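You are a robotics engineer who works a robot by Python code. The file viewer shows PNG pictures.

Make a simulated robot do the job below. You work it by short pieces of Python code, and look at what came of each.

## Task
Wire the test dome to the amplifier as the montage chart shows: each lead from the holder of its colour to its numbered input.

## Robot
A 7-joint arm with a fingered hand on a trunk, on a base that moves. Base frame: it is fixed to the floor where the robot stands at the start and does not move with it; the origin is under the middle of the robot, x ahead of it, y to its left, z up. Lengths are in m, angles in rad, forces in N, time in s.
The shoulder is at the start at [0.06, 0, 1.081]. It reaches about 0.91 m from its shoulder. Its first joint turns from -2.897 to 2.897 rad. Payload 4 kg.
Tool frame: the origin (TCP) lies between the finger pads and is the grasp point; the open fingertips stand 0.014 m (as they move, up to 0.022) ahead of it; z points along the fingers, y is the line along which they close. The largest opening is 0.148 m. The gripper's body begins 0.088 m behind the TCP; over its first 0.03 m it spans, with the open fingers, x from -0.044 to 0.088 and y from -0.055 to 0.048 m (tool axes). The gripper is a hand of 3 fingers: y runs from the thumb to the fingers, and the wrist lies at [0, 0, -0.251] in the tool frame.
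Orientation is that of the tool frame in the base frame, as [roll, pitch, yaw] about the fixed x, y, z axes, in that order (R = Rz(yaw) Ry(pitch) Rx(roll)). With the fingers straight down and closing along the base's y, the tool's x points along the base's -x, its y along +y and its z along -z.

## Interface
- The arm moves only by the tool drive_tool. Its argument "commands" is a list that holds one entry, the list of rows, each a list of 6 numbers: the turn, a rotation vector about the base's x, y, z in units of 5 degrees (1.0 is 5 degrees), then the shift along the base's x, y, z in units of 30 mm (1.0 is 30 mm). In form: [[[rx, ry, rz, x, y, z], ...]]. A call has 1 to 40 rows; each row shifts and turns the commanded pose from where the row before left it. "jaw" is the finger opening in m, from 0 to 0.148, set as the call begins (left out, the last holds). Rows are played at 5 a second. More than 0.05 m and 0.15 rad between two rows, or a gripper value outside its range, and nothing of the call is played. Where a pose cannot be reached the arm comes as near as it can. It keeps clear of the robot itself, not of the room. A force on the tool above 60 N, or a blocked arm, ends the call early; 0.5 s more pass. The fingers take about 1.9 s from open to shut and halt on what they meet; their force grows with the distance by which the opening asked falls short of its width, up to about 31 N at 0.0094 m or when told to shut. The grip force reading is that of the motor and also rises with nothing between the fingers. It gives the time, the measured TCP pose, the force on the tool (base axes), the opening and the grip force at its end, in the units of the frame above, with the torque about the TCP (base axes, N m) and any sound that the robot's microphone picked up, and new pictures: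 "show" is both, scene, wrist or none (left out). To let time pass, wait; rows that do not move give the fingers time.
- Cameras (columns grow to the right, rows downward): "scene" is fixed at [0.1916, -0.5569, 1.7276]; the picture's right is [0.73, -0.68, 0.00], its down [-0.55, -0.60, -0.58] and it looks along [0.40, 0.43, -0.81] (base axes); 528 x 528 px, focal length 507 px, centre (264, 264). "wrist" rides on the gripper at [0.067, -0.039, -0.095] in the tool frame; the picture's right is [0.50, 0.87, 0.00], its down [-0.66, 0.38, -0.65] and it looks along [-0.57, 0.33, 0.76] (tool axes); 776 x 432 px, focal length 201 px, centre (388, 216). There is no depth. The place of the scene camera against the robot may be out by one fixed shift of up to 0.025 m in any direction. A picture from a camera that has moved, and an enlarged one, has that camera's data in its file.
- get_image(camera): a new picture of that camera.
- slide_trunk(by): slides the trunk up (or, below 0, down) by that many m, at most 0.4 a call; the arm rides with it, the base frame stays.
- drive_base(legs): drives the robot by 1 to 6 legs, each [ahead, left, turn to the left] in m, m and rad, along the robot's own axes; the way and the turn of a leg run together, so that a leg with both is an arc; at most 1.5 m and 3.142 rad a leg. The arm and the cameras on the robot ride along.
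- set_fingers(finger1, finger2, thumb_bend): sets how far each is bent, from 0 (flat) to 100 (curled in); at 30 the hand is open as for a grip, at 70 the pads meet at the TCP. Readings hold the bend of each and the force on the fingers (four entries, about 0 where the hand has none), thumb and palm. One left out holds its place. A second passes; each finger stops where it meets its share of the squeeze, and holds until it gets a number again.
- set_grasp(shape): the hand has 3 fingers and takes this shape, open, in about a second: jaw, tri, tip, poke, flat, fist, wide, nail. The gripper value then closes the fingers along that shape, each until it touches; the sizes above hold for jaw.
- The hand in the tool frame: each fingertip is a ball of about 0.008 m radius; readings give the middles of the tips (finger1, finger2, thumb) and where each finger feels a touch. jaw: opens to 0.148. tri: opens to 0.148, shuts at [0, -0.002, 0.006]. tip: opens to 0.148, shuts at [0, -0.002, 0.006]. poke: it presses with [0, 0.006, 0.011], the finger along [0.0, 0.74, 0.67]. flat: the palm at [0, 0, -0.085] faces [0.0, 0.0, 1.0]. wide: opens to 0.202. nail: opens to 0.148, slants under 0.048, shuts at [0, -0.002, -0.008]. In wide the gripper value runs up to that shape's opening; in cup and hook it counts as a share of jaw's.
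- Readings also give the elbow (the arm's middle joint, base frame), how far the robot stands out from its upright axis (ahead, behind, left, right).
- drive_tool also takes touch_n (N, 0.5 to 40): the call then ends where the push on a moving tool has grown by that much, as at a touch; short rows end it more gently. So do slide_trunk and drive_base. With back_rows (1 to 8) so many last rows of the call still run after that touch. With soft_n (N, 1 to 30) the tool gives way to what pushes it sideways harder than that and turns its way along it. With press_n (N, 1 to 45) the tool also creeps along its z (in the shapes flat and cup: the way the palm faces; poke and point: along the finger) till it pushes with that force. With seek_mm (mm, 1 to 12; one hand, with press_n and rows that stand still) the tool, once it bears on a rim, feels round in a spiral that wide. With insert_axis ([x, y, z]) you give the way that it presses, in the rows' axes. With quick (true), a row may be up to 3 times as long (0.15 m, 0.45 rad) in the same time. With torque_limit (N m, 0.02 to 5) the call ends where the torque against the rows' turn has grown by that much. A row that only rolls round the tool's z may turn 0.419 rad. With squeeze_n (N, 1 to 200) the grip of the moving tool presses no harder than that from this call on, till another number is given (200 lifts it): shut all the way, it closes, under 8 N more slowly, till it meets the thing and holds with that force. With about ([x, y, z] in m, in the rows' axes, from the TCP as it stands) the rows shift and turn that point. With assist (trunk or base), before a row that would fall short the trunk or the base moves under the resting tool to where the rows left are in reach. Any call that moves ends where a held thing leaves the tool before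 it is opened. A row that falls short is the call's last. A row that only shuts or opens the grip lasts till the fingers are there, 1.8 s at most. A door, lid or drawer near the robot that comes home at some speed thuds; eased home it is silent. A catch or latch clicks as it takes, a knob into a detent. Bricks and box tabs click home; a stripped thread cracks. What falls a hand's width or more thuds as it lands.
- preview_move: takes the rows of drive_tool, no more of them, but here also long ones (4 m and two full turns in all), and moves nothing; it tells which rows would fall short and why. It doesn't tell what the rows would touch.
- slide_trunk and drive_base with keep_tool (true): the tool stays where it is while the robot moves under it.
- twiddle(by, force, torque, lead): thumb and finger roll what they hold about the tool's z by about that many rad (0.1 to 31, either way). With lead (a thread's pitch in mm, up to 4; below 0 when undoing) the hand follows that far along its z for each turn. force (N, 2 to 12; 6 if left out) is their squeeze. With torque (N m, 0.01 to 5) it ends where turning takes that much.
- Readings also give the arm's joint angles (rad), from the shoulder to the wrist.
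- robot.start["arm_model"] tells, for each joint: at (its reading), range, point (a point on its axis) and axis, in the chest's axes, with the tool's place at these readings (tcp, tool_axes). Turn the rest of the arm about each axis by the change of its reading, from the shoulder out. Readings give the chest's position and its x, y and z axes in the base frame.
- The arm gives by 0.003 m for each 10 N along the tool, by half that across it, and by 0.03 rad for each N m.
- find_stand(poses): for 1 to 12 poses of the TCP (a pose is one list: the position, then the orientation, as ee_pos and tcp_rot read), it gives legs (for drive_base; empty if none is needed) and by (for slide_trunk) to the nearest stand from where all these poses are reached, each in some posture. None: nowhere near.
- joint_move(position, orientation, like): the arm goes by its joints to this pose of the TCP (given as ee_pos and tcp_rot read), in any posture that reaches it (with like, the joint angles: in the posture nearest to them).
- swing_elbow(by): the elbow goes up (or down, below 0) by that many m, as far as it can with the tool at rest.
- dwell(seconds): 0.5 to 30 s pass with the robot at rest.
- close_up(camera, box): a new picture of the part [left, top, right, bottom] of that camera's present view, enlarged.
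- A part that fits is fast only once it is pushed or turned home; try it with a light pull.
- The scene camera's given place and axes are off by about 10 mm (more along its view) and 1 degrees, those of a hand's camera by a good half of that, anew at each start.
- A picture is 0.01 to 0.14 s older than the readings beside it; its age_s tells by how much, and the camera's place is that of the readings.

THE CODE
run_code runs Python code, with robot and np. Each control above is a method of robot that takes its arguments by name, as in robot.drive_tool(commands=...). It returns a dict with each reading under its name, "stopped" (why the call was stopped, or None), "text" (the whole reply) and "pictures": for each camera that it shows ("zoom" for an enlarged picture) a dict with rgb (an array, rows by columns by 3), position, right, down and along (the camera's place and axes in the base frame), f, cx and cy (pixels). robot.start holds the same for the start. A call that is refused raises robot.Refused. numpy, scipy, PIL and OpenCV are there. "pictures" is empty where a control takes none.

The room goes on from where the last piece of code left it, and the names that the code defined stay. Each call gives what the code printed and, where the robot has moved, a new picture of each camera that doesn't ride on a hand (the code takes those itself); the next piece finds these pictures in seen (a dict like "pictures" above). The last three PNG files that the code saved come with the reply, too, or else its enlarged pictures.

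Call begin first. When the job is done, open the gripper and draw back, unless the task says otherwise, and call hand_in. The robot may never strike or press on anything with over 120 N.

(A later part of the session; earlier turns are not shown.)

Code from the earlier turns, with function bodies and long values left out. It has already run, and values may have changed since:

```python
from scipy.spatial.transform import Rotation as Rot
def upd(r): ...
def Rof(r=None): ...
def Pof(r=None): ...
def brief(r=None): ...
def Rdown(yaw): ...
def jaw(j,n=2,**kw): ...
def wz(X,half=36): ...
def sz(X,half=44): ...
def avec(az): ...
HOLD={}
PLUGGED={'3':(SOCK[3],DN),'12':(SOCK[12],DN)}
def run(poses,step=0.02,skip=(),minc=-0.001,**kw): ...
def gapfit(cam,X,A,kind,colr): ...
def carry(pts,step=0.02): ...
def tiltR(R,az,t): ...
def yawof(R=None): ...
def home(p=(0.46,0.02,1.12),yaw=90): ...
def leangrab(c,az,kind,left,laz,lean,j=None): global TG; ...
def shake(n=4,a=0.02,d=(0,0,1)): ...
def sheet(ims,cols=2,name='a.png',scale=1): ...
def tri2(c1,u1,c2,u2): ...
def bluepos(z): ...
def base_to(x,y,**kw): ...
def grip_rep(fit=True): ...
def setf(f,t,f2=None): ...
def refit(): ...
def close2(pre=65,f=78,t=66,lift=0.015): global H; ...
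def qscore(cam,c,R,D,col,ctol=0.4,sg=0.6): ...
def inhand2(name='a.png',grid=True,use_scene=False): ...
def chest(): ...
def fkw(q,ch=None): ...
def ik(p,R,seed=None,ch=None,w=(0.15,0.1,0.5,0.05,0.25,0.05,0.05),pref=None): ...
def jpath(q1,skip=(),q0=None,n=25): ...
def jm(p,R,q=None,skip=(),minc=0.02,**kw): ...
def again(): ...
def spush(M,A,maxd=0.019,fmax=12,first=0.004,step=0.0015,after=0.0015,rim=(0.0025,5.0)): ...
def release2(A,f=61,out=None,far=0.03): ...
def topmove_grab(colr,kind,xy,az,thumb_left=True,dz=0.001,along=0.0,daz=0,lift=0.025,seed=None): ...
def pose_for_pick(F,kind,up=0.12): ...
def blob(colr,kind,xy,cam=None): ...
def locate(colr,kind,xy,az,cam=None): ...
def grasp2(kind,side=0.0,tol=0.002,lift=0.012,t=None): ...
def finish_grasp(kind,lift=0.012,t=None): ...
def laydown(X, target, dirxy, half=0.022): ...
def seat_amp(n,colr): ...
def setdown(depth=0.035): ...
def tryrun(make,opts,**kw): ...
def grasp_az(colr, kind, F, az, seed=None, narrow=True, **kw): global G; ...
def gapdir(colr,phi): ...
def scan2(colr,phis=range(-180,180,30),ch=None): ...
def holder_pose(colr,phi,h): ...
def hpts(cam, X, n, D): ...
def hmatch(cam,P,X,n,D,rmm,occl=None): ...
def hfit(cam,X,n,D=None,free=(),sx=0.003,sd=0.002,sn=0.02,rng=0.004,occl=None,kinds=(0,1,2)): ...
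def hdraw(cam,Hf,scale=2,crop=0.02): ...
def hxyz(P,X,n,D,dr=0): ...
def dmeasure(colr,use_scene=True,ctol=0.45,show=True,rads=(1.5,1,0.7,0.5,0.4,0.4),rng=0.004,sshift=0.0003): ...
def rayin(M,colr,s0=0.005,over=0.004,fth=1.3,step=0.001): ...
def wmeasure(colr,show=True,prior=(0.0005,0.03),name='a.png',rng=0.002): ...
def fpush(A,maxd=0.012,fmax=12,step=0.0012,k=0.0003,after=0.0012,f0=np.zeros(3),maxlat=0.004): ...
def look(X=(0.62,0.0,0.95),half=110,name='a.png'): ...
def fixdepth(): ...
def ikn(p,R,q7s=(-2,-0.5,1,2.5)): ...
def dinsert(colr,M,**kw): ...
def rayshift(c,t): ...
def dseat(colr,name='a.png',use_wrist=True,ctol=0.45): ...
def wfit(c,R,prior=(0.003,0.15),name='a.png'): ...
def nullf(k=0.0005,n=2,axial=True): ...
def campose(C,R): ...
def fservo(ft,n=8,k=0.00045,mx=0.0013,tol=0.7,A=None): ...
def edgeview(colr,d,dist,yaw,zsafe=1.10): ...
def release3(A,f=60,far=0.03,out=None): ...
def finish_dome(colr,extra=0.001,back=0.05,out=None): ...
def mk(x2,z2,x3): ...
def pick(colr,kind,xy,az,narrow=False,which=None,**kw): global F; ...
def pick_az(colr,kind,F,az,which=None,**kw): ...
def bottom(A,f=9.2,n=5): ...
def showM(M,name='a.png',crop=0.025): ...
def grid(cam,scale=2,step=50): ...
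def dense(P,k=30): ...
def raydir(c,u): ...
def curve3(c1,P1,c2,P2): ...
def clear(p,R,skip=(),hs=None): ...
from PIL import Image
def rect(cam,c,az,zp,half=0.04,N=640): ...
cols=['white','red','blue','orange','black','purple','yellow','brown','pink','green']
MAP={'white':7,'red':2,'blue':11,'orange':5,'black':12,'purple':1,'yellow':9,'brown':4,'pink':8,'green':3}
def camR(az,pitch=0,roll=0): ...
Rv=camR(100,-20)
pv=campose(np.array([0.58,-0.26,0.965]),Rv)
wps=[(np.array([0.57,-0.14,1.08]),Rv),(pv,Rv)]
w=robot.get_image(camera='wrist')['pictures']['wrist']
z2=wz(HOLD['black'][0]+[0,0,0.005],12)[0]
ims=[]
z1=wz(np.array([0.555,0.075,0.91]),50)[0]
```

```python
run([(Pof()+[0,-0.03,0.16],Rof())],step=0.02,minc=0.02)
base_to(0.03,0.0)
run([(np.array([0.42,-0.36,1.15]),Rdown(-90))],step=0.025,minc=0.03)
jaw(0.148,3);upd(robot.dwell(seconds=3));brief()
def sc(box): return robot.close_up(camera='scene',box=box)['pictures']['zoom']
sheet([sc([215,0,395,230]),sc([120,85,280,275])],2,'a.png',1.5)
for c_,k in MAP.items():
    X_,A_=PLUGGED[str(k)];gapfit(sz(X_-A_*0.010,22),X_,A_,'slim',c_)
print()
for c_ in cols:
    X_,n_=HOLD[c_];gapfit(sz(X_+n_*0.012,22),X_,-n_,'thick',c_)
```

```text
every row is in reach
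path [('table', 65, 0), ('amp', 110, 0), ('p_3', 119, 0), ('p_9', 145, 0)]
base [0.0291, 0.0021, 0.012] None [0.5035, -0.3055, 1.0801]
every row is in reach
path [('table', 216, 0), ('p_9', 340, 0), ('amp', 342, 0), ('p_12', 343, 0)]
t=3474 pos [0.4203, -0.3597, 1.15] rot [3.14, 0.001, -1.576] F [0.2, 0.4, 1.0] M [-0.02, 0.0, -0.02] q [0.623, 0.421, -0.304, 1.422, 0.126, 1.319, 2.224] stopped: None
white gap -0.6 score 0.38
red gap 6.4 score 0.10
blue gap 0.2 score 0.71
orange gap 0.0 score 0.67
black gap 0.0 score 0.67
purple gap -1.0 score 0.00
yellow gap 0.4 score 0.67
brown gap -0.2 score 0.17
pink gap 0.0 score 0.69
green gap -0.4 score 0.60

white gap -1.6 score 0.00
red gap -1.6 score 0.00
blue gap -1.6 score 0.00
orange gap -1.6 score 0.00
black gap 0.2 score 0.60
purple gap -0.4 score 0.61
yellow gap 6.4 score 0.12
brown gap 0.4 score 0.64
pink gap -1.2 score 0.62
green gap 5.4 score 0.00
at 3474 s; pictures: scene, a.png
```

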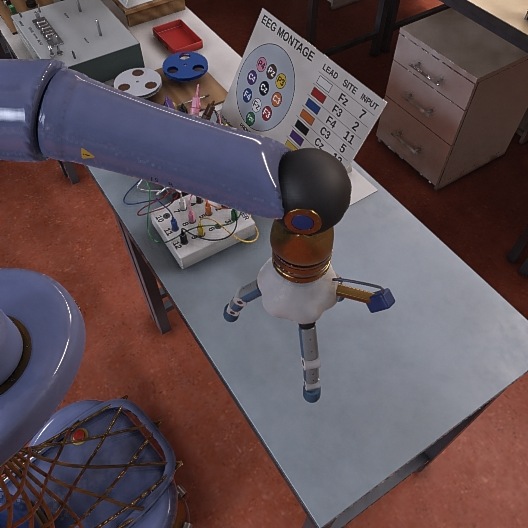

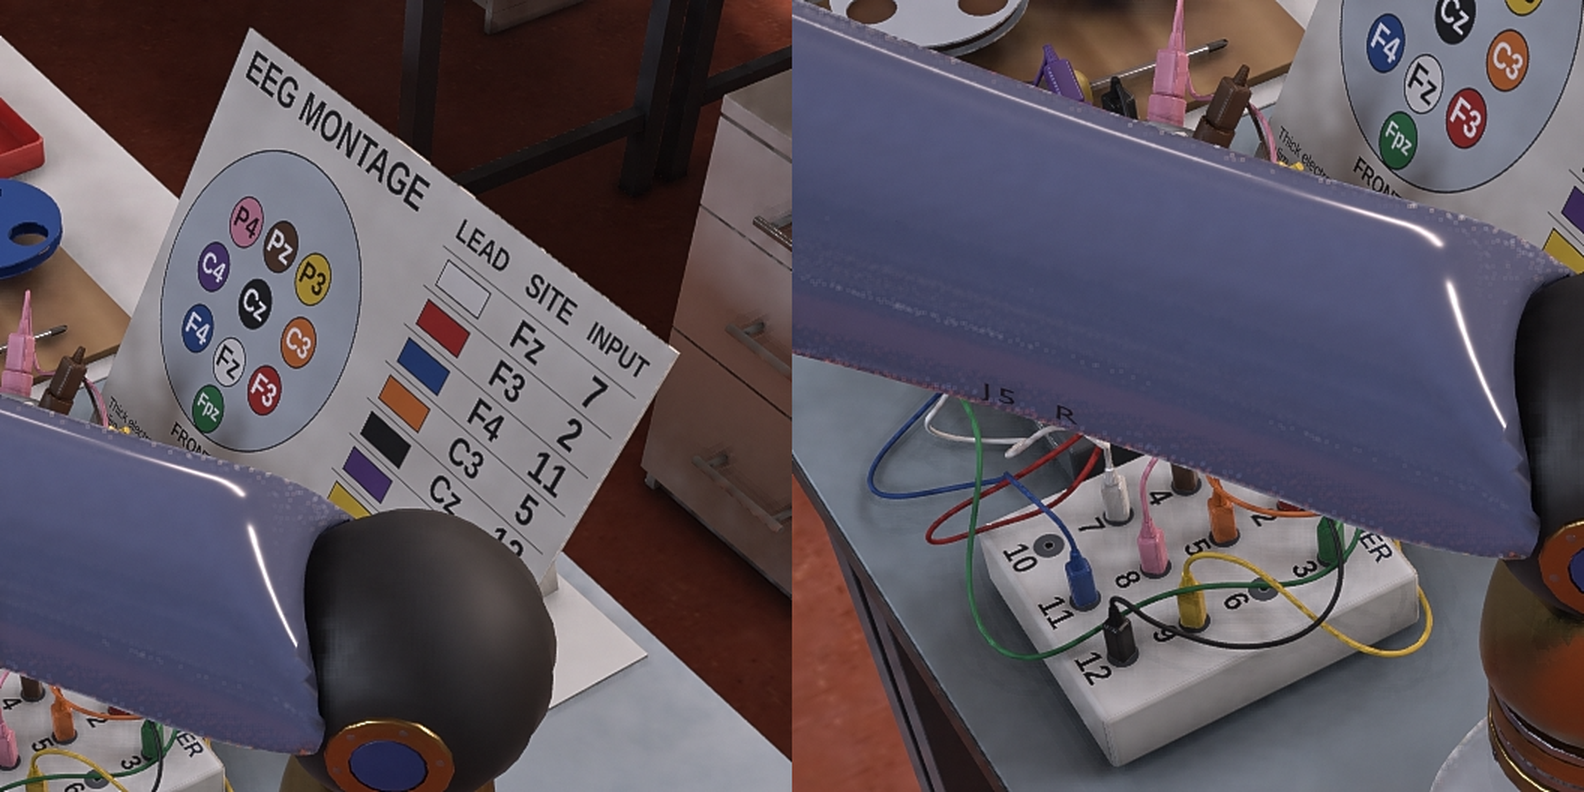

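```python
run([(np.array([0.26,-0.54,1.08]),Rdown(-110))],step=0.025,minc=0.03)
upd(robot.dwell(seconds=2));brief()
sheet([sc([215,0,395,230]),sc([120,85,280,275])],2,'a.png',1.5)
for c_,k in MAP.items():
    X_,A_=PLUGGED[str(k)];gapfit(sz(X_-A_*0.010,22),X_,A_,'slim',c_)
print()
for c_ in cols:
    X_,n_=HOLD[c_];gapfit(sz(X_+n_*0.012,22),X_,-n_,'thick',c_)
```

```text
every row is in reach
path [('table', 213, 0), ('p_12', 435, 0), ('amp', 437, 0), ('p_9', 441, 0)]
t=3478 pos [0.2577, -0.5386, 1.0781] rot [-3.14, -0.003, -1.914] F [-0.2, 0.0, 0.6] M [0.04, -0.02, -0.02] q [1.047, 0.73, -0.421, 1.166, 0.288, 1.299, 2.049] stopped: None
white gap -0.6 score 0.37
red gap 0.0 score 0.76
blue gap 0.2 score 0.71
orange gap 0.0 score 0.66
black gap 0.2 score 0.66
purple gap 0.8 score 0.80
yellow gap 0.4 score 0.67
brown gap -0.8 score 0.51
pink gap 0.2 score 0.69
green gap 0.6 score 0.73

white gap 0.6 score 0.59
red gap 0.0 score 0.68
blue gap 0.4 score 0.72
orange gap -1.0 score 0.55
black gap 0.0 score 0.83
purple gap -0.6 score 0.73
yellow gap 0.0 score 0.75
brown gap 0.4 score 0.65
pink gap -1.2 score 0.62
green gap -0.2 score 0.65
at 3478 s; pictures: scene, a.png
```

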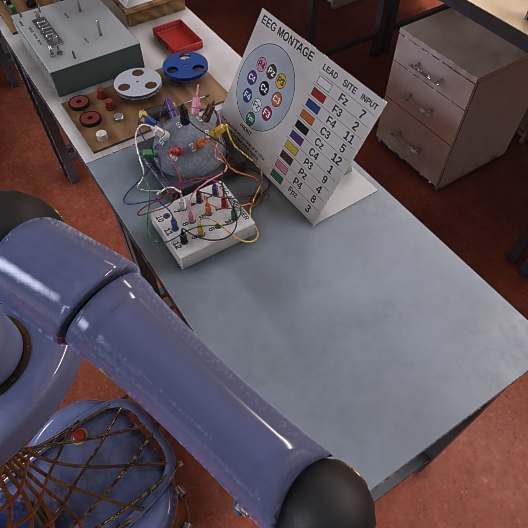

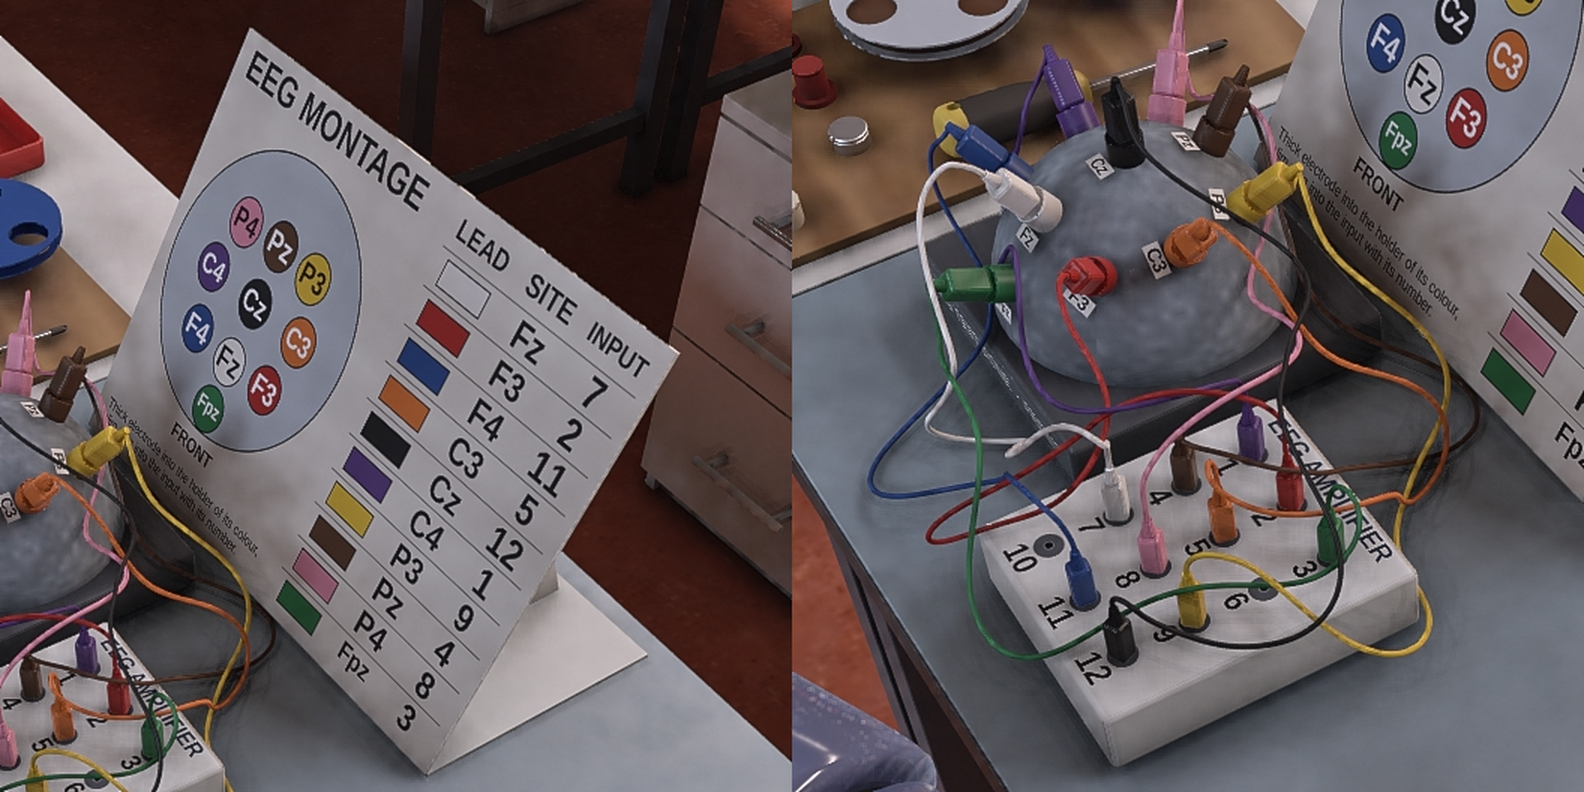

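Request:
hand_in()

```text
Handed in.
```

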